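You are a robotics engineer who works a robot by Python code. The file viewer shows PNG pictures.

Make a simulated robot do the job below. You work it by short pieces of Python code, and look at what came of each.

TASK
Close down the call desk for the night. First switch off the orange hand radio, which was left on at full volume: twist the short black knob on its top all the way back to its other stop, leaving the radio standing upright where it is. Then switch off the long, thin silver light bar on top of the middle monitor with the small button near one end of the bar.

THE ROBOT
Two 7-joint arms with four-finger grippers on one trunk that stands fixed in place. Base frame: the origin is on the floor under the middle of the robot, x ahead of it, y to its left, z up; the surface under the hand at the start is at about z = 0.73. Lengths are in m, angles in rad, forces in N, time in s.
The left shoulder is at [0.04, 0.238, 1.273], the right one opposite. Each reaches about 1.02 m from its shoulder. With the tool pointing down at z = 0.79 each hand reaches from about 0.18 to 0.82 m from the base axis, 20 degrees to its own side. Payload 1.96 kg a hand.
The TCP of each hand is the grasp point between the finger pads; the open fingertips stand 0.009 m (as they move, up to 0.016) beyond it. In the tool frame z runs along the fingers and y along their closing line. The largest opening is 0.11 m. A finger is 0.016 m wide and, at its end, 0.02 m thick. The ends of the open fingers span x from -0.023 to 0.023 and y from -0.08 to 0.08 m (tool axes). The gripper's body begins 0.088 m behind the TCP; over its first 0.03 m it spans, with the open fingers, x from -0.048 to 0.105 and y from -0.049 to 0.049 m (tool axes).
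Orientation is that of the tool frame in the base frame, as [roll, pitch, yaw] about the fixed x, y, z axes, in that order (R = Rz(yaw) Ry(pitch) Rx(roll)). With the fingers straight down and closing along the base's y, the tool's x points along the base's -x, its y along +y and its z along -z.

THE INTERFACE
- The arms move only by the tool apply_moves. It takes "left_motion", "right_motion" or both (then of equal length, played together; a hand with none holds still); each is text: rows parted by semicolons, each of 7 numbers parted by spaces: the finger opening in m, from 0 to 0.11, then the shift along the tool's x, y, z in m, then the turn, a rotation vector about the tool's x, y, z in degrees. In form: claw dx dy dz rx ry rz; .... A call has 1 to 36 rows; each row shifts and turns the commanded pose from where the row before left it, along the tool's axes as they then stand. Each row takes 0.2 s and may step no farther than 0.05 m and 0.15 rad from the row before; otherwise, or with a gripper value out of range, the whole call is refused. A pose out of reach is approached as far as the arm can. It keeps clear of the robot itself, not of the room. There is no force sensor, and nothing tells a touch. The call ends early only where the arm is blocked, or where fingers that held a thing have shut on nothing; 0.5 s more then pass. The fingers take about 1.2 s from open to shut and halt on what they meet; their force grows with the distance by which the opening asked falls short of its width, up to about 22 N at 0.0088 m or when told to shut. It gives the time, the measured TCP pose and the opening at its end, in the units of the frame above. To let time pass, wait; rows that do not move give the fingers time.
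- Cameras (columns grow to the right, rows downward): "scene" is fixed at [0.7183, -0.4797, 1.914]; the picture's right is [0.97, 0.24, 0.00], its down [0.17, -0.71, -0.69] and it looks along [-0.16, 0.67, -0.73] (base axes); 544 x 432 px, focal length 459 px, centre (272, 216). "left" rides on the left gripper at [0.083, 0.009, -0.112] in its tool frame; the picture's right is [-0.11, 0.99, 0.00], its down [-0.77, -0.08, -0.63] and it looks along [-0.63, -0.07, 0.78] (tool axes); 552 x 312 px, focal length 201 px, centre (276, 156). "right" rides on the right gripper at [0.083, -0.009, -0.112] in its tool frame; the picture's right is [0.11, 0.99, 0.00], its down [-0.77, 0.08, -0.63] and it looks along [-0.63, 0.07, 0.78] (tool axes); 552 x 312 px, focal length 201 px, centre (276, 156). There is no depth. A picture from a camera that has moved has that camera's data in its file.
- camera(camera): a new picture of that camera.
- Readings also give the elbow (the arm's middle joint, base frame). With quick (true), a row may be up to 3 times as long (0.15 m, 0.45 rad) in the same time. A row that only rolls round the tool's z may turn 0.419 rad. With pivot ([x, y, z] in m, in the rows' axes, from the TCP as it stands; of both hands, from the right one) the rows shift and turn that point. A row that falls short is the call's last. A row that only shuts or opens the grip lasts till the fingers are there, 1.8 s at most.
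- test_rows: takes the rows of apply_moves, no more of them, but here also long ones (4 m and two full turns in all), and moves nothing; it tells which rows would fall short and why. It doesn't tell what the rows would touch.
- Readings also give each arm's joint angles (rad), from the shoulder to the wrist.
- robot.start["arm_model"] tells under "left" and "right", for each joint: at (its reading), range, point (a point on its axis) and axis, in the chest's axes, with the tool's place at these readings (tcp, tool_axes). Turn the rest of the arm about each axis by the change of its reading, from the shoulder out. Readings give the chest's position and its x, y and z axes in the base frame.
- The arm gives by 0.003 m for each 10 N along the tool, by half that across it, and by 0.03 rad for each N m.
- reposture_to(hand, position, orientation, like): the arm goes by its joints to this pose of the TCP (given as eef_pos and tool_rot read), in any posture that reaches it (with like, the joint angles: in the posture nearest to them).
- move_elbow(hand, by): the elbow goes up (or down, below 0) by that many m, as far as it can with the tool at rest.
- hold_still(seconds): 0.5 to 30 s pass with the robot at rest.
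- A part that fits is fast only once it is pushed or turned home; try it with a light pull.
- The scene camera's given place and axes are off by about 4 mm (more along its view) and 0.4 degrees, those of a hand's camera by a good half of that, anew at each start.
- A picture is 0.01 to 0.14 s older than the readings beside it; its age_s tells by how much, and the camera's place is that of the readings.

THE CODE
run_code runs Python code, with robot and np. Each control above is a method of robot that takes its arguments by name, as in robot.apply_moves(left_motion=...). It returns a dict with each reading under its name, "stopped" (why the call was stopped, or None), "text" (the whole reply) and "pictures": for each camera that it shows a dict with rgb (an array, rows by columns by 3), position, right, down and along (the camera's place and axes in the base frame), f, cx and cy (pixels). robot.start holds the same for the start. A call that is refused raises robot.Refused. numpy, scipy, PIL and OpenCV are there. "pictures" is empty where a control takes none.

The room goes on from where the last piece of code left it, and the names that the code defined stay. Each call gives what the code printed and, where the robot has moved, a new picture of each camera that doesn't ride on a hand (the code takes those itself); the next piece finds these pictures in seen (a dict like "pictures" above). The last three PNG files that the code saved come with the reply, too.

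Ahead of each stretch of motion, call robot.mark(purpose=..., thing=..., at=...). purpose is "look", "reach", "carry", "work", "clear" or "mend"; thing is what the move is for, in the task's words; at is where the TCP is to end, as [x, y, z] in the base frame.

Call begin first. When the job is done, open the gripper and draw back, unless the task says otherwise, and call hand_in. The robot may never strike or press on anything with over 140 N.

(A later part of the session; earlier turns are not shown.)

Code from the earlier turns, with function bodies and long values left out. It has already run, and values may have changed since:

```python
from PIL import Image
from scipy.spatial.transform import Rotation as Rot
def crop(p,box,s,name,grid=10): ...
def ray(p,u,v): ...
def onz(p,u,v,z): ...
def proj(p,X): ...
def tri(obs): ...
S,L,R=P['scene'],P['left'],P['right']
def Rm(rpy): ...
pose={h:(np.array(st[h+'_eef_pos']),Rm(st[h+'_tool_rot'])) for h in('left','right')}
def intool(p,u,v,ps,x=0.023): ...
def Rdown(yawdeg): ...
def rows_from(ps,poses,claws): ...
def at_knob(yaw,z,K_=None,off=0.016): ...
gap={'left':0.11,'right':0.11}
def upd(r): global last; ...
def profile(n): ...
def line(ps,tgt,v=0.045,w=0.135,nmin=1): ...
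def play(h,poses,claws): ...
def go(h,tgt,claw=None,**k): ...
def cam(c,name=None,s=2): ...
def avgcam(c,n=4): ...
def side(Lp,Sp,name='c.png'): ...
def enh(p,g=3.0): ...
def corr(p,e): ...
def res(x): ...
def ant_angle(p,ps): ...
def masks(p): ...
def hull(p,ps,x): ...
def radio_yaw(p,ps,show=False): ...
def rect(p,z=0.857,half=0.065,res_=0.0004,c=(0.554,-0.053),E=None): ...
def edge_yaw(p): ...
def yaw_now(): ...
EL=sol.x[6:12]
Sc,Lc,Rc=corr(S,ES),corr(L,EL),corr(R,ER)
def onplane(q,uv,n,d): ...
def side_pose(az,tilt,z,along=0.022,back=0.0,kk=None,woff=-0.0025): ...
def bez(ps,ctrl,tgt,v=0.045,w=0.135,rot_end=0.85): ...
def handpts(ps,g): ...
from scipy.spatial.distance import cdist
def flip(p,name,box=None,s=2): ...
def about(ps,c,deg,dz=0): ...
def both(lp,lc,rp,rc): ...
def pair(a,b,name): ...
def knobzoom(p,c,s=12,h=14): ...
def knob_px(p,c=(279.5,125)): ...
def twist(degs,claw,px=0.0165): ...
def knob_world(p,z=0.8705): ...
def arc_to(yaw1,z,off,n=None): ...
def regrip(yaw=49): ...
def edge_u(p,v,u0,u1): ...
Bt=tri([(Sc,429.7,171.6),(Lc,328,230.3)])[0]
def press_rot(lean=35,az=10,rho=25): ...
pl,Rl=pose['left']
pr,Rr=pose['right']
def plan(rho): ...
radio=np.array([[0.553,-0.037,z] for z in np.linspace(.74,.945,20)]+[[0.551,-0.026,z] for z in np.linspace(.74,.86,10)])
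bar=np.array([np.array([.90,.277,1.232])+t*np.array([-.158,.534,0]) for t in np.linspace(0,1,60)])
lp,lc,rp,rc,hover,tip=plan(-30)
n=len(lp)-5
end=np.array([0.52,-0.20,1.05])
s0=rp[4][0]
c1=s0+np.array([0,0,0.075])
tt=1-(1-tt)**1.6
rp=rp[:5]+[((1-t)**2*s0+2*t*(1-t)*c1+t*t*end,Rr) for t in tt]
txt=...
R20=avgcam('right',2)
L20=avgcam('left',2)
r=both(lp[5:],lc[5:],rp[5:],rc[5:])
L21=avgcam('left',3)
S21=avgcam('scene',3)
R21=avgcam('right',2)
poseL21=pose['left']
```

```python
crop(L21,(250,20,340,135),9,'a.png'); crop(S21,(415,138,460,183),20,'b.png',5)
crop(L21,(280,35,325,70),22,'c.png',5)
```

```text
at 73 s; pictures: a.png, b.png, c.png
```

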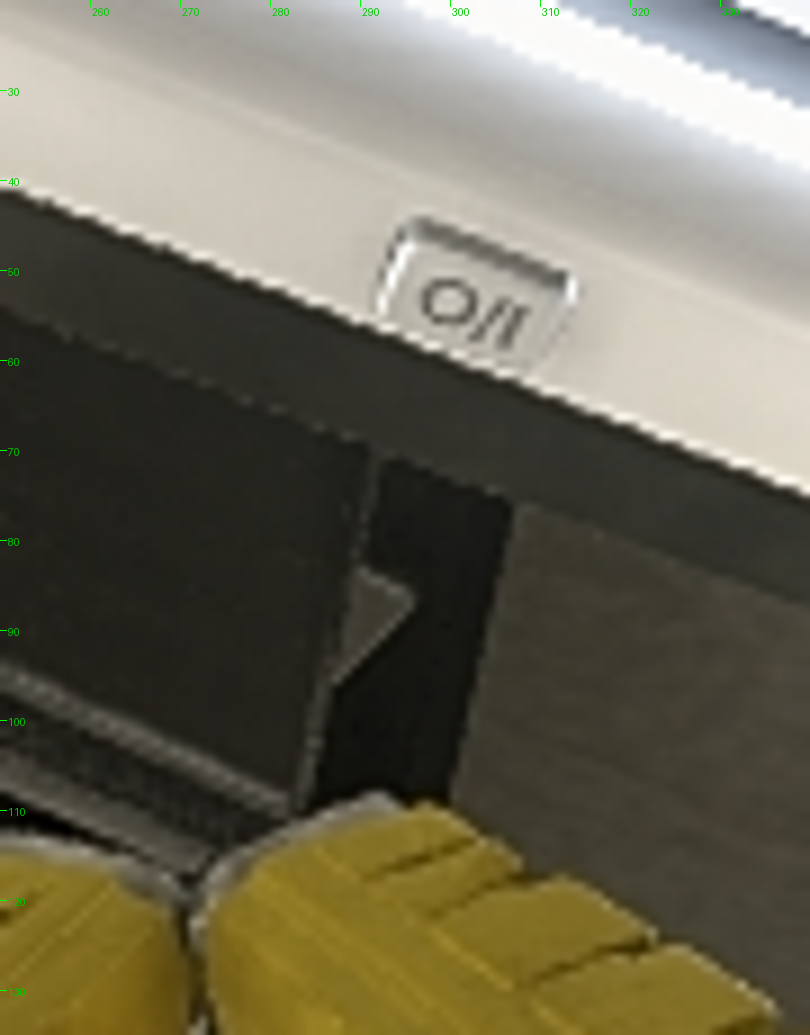

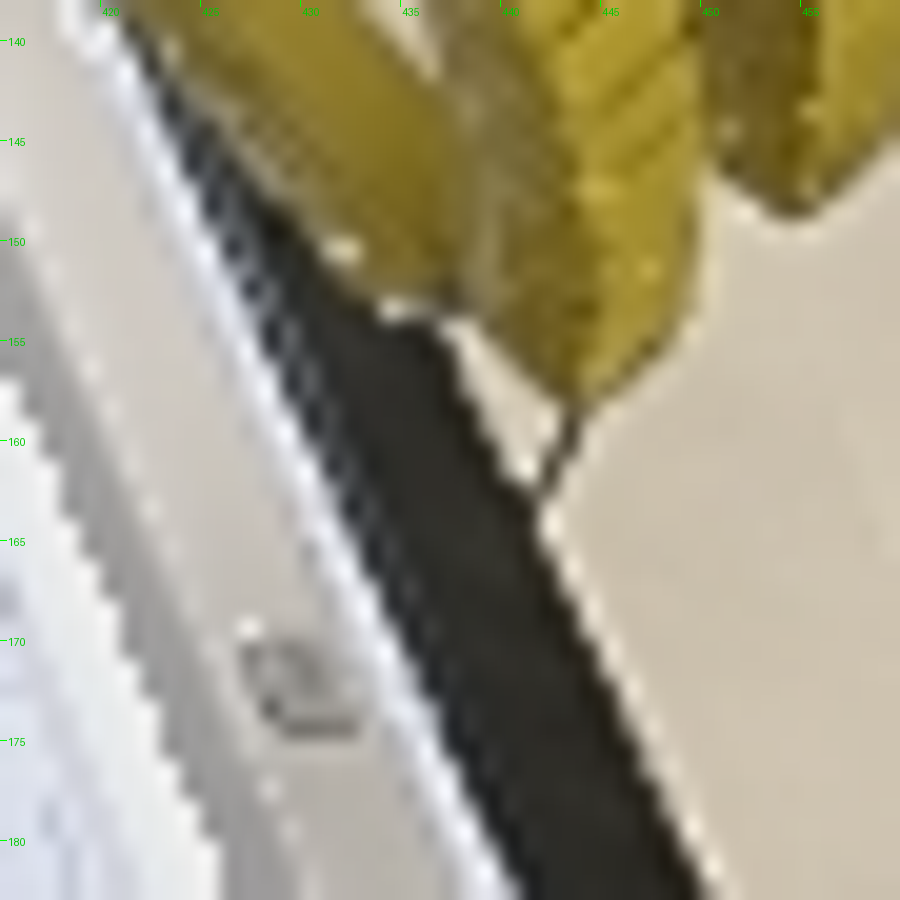

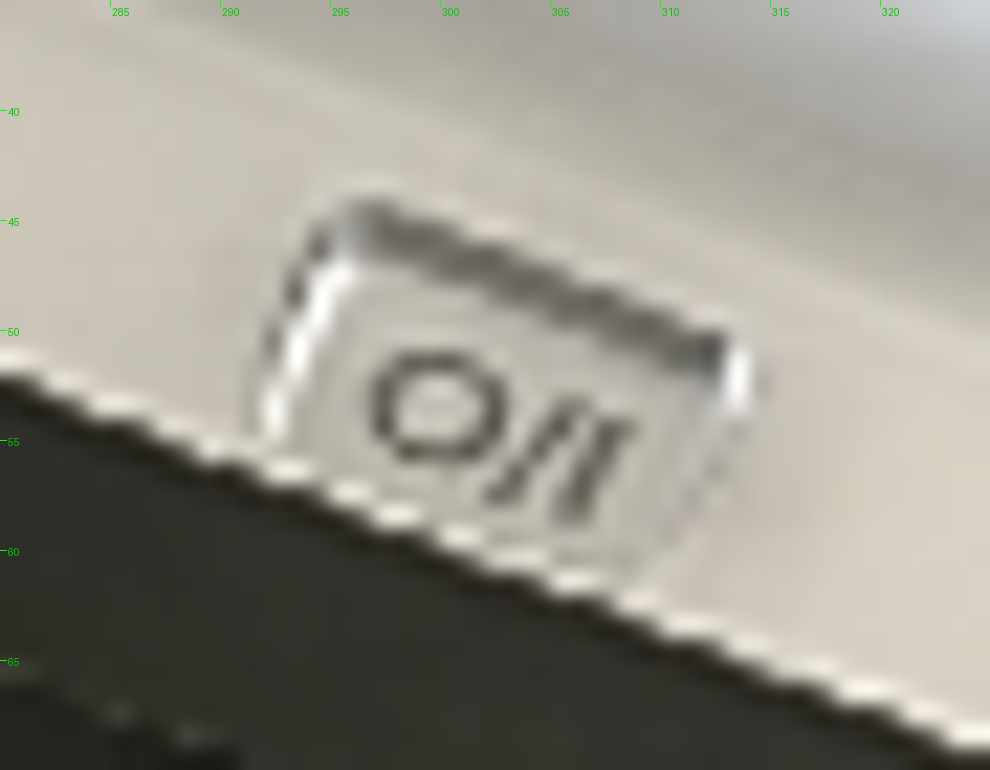

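```python
q=corr(L21,EL)
for s_,nm in[(Sc,'corr'),(S,'raw')]:
    B1=tri([(s_,430.1,171.6)]+[(q,302.8,54.3)]*6); T1=tri([(s_,434.3,154)]+[(q,292.5,108.3)]*6); T2=tri([(s_,443.8,158.3)]+[(q,249,113.3)]*6)
    print(nm,B1[0],B1[1][:2],T1[0],T1[1][:2],poseL21[1].T@(T1[0]-poseL21[0]),poseL21[1].T@(T2[0]-poseL21[0]),T2[1][:2],B1[0]-T1[0])
print('cam in tool',poseL21[1].T@(q['position']-poseL21[0]))
d=-poseL21[1][2]; print('down in tool',d)
for uv,x in[((292.5,108.3),.0215),((298.5,109),.023),((308,115.5),.023),((314,117.3),.023),((326,125),.023),((249,113.3),.0215),((278,114.5),.0215)]:
    t=intool(q,*uv,poseL21,x); X=poseL21[0]+poseL21[1]@t; print(uv,t,X,proj(Sc,X))
B1=tri([(Sc,430.1,171.6)]+[(q,302.8,54.3)]*6)[0]
c4=[onz(q,*uv,B1[2]) for uv in[(295.3,46),(314.6,52.5),(309.5,62.5),(291.5,56)]]; print(np.array(c4),[np.linalg.norm(c4[i]-c4[i-1]) for i in range(4)])
```

```text
corr [0.88   0.3617 1.2362] [array([-0.6,  0.6]), array([-0. ,  0.4])] [0.8773 0.3626 1.2837] [array([-0.6,  1.1]), array([0.1, 0.7])] [0.0241 0.0122 0.0091] [ 0.0231 -0.0167  0.01  ] [array([-0.8,  1.4]), array([0.1, 0.8])] [ 0.0028 -0.0009 -0.0475]
raw [0.878  0.3607 1.2378] [array([ 0.6, -0.5]), array([ 0. , -0.5])] [0.874  0.3608 1.2856] [array([ 0., -0.]), array([-0. , -0.1])] [0.0263 0.012  0.0056] [ 0.0249 -0.0161  0.0072] [array([-0.1,  0.3]), array([0. , 0.1])] [ 0.004  -0.0002 -0.0478]
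cam in tool [ 0.0833  0.0077 -0.111 ]
down in tool [0.4899 0.2846 0.824 ]
(292.5, 108.3) [0.0215 0.0124 0.0154] [0.8823 0.365  1.2797] [435.6045 156.2115]
(298.5, 109) [0.023  0.0161 0.0105] [0.8765 0.3665 1.282 ] [433.1632 154.5668]
(308, 115.5) [0.023  0.021  0.0005] [0.8682 0.3694 1.2888] [430.0278 150.6961]
(314, 117.3) [ 0.023   0.0243 -0.0025] [0.8648 0.3717 1.2903] [428.5836 149.2817]
(326, 125) [ 0.023   0.0295 -0.0125] [0.8563 0.3748 1.2971] [425.3527 145.3451]
(249, 113.3) [ 0.0215 -0.0175  0.0144] [0.8983 0.3415 1.2891] [444.5632 160.7401]
(278, 114.5) [0.0215 0.0024 0.0085] [0.884  0.3566 1.2883] [437.4523 155.6542]
[[0.8776 0.3533 1.2362]
 [0.8727 0.3668 1.2362]
 [0.8822 0.3699 1.2362]
 [0.8867 0.3561 1.2362]] [np.float64(0.009560760810870874), np.float64(0.014434469886658897), np.float64(0.010047321572427053), np.float64(0.014460898741471712)]
at 73 s; pictures: none, as the robot has not moved
```

```python
def shift(h,d,**k): return go(h,(pose[h][0]+np.array(d),pose[h][1]),**k)
gap['left']=0.0
r=shift('left',[0.002,-0.0025,-0.038],v=0.015)
L22=avgcam('left',3); S22=avgcam('scene',3); poseL22=pose['left']
pair(crop(L22,(250,70,330,140),9,None),crop(S22,(413,148,455,190),15,None,5),'a.png'); print(proj(corr(L22,EL),B1))
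```

```text
t 73.8 stopped None [0.8987, 0.3641, 1.2694] [-160.9   29.5 -134.9] 0.0001 [1.827, 0.447, -1.607, 0.716, -2.168, 1.48, -2.585] []
[297.9785  96.7837]
at 74 s; pictures: scene, a.png
```

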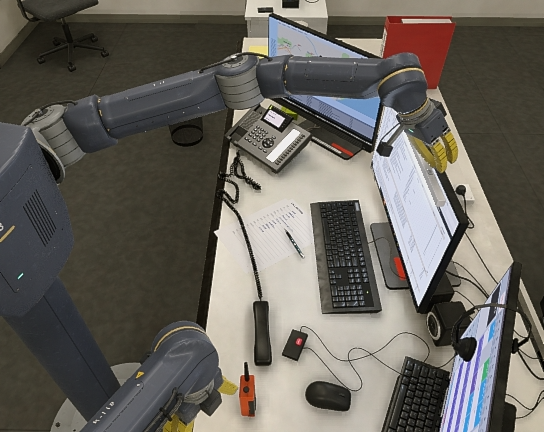

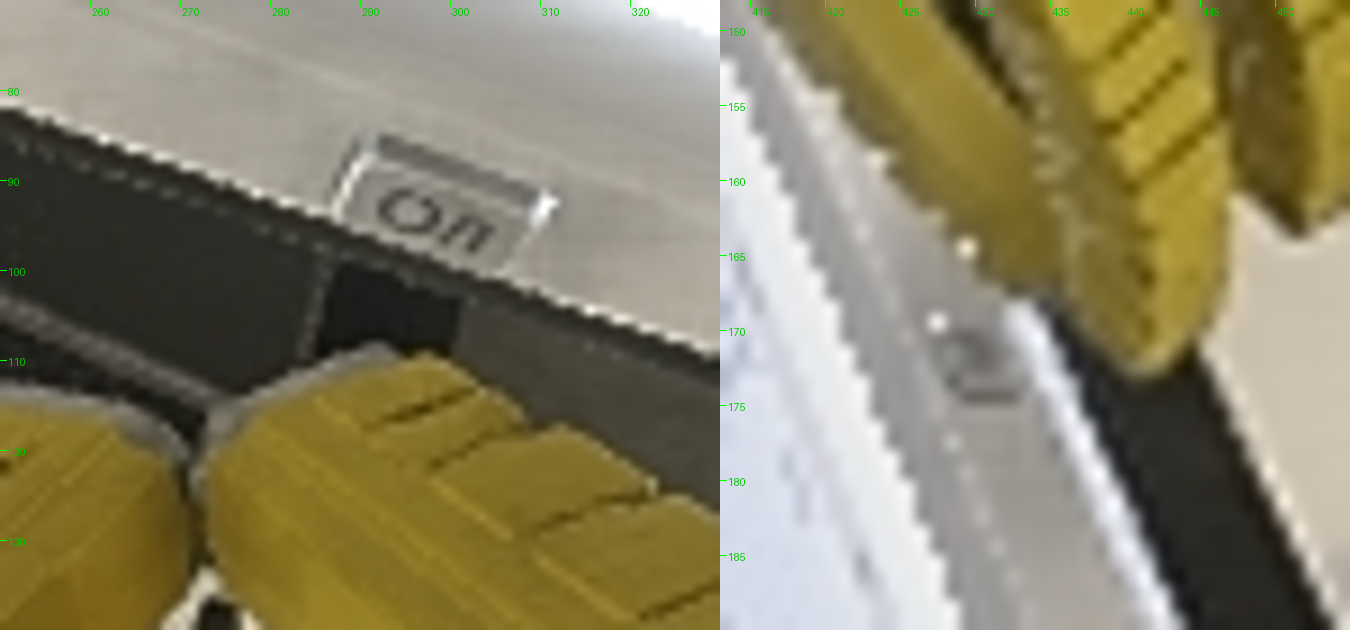

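```python
q2=corr(L22,EL)
B2=tri([(Sc,430.1,171.6)]+[(q2,298.3,94.2)]*6); T2=tri([(Sc,432.3,167.9)]+[(q2,292.5,108.3)]*6); T3=tri([(Sc,430.7,166.8)]+[(q2,298.5,109)]*6)
print(B2[0],B2[1][:2],T2[0],T2[1][:2],T3[0],T3[1][:2],B2[0]-T2[0],B2[0]-T3[0])
print(tri([(q,302.8,54.3),(q2,298.3,94.2)]))
print(poseL22[1].T@(T2[0]-poseL22[0]))
for uv,x in[((292.5,108.3),.0225),((298.5,109),.023)]:
    t=intool(q2,*uv,poseL22,x); X=poseL22[0]+poseL22[1]@t; print(uv,t,X,proj(Sc,X),B2[0]-X)
print(poseL22[1].T@(q2['position']-poseL22[0]), q2['position']-q['position'])
```

```text
[0.8802 0.3618 1.2346] [array([-0.7,  1.1]), array([0.1, 0.7])] [0.8822 0.3612 1.2453] [array([-0.8,  1.5]), array([0.2, 1. ])] [0.8787 0.3637 1.2459] [array([-0.7,  1.4]), array([0.1, 0.9])] [-0.002   0.0006 -0.0106] [ 0.0015 -0.0019 -0.0113]
(array([0.8848, 0.364 , 1.2303]), [array([ 0., -0.]), array([-0.,  0.])])
[0.0238 0.0138 0.0103]
(292.5, 108.3) [0.0225 0.0139 0.0145] [0.8853 0.3625 1.2425] [432.632  170.2111] [-0.0051 -0.0007 -0.0078]
(298.5, 109) [0.023  0.0177 0.0115] [0.8812 0.3648 1.2436] [430.8913 168.8829] [-0.001  -0.003  -0.0089]
[ 0.083   0.0092 -0.1106] [ 0.0045 -0.002  -0.0381]
at 74 s; pictures: none, as the robot has not moved
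```

```python
dpress=np.array([-0.001,-0.0008,-0.0135])
robot.mark(purpose='work',thing='small button of the silver light bar',at=[float(x) for x in pose['left'][0]+dpress])
r=shift('left',dpress,v=0.005)
L23=avgcam('left',1); S23=avgcam('scene',1); poseL23=pose['left']
pair(crop(L23,(250,70,330,140),9,None),crop(S23,(413,148,455,190),15,None,5),'a.png')
a=crop(L22,(0,0,552,220),2,None,50); b=crop(L23,(0,0,552,220),2,None,50)
Image.fromarray(np.vstack([np.array(a),np.array(b)])).save('b.png')
```

```text
t 74.8 stopped None [0.8978, 0.3635, 1.2563] [-160.9   29.5 -134.9] 0.0001 [1.812, 0.464, -1.609, 0.752, -2.173, 1.464, -2.553] []
at 75 s; pictures: scene, a.png, b.png
```

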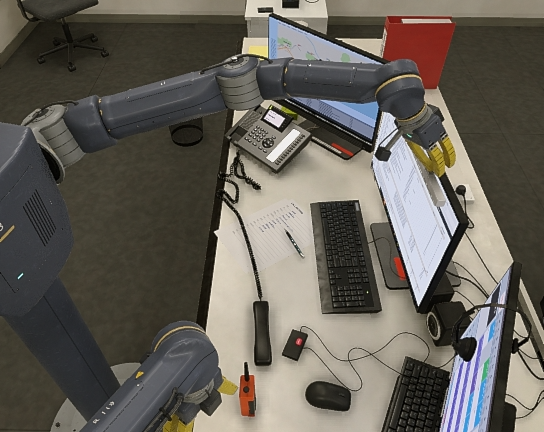

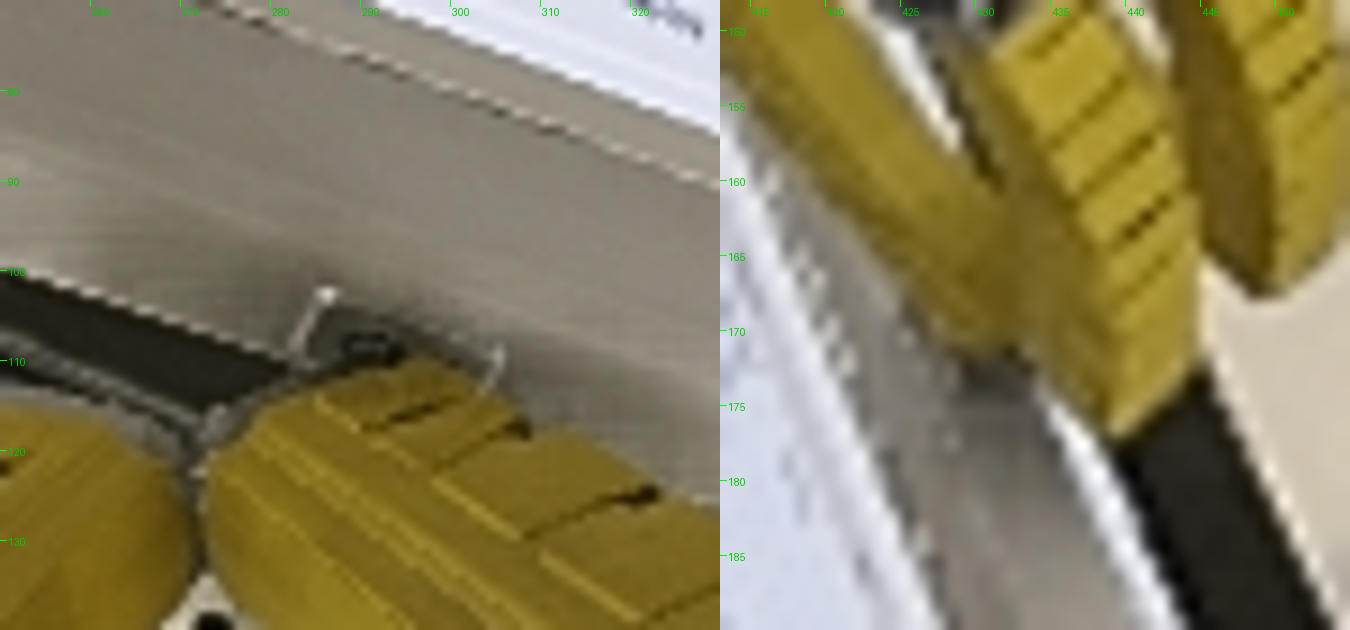

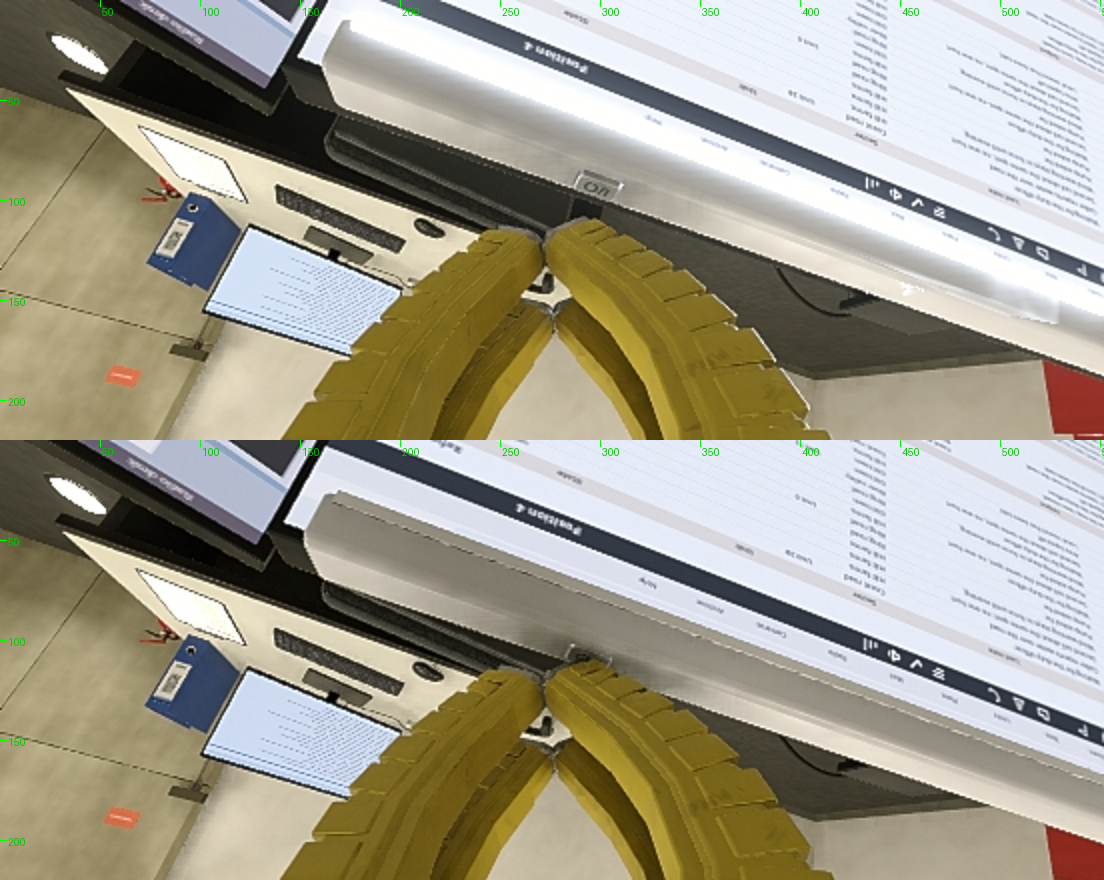

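```python
p0,Q=pose['left']; end=p0+np.array([-0.14,-0.025,0.09])
robot.mark(purpose='clear',thing='silver light bar',at=[float(x) for x in end])
ps_,f=bez(pose['left'],[p0+np.array([0,0,0.05]),p0+np.array([-0.01,0,0.09])],(end,Q),v=0.03)
r=play('left',ps_,[float(0.11*np.clip((x-0.25)/0.6,0,1)) for x in f])
L24=avgcam('left',2); S24=avgcam('scene',2); R24=avgcam('right',2)
crop(L24,(0,0,552,312),2,'a.png',50)
pair(crop(S,(200,40,500,432),2,None,0),crop(S24,(200,40,500,432),2,None,0),'b.png')
pair(crop(R24,(320,10,450,100),6,None,0),Image.fromarray(np.hstack([np.array(crop(p,(230,355,265,423),8,None)) for p in(S,S24)])),'c.png')
```

```text
t 77.3 stopped None [0.7559, 0.3384, 1.3436] [-161.1   29.7 -134.8] 0.1094 [2.032, 0.717, -1.655, 1.398, -2.262, 1.742, -2.306] []
at 77 s; pictures: scene, a.png, b.png, c.png
```

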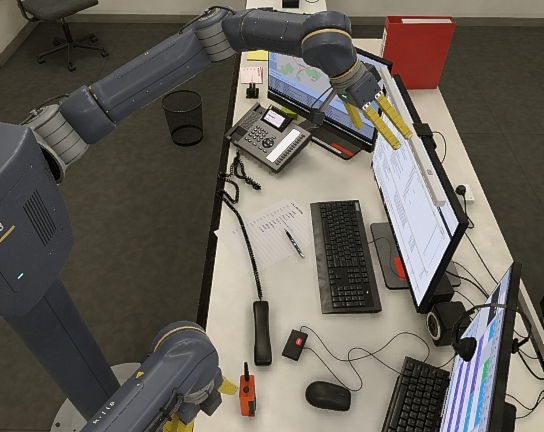

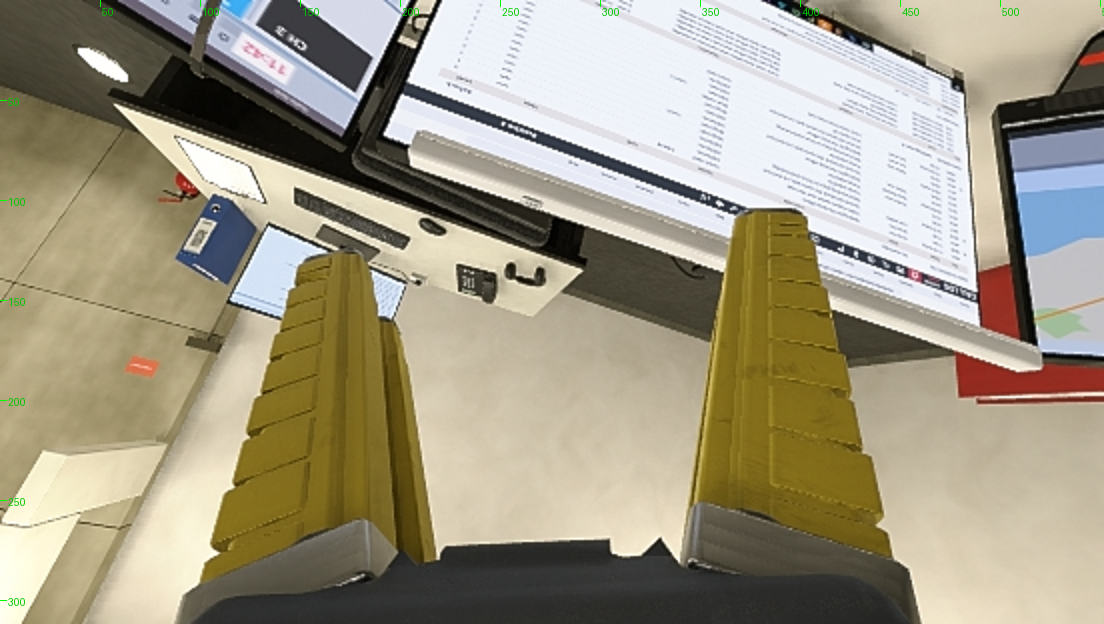

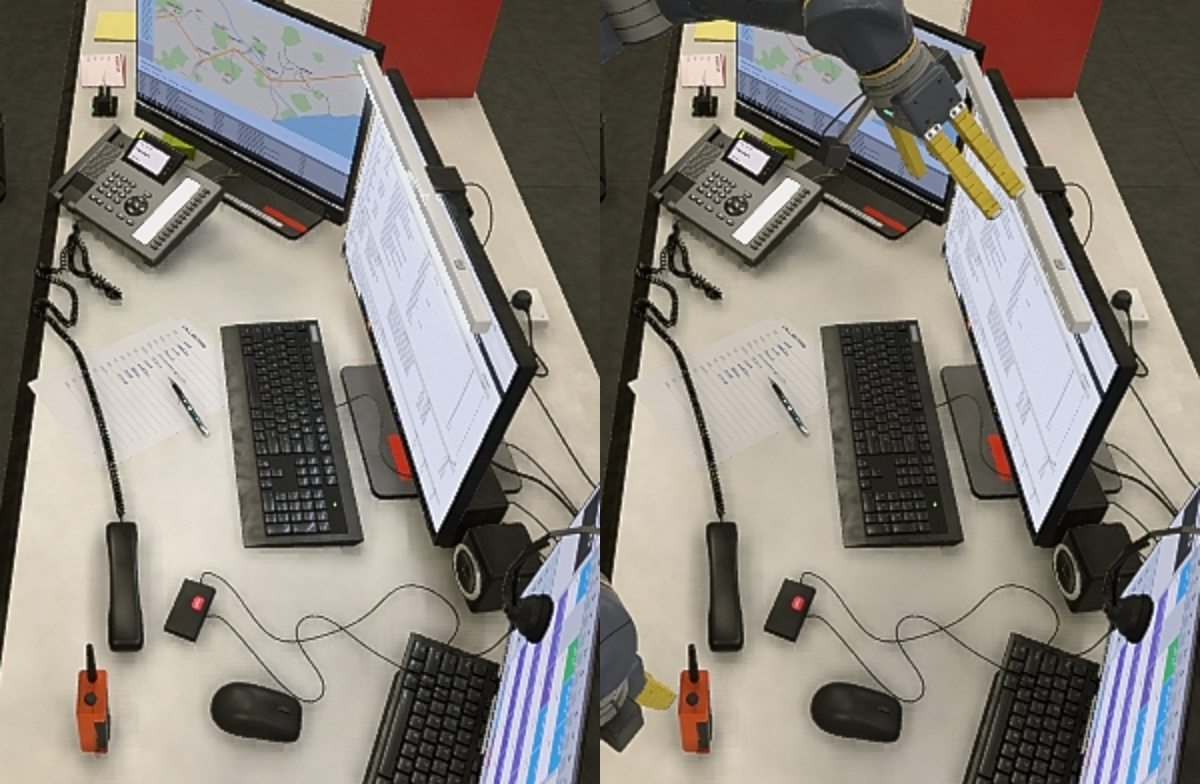

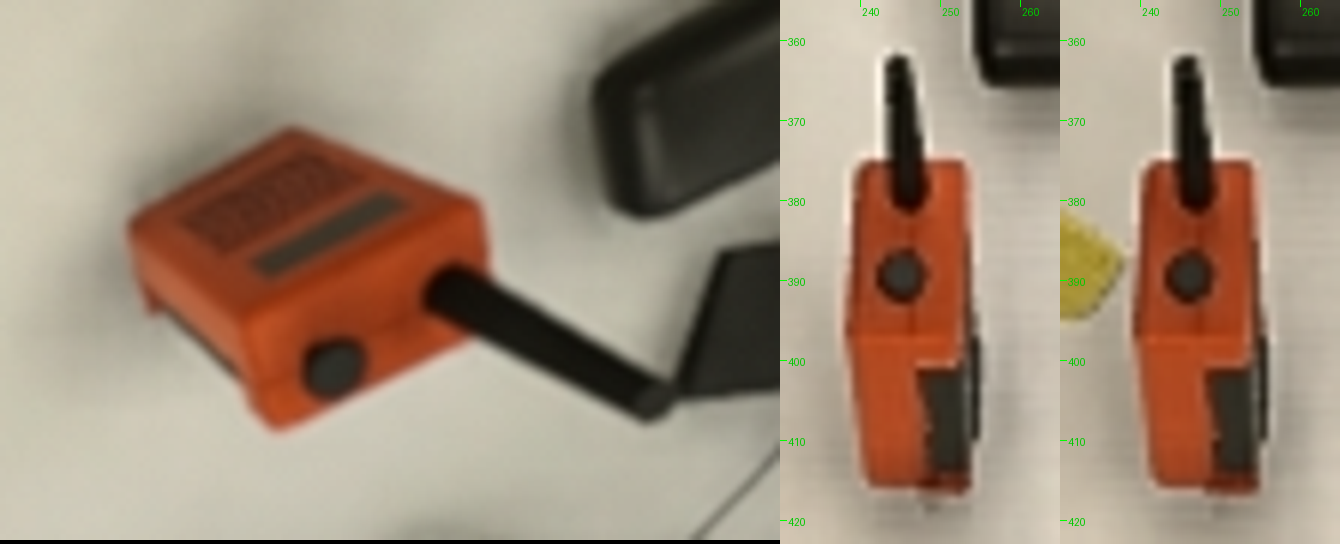

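Request:
hand_in()

```text
Handed in.
```

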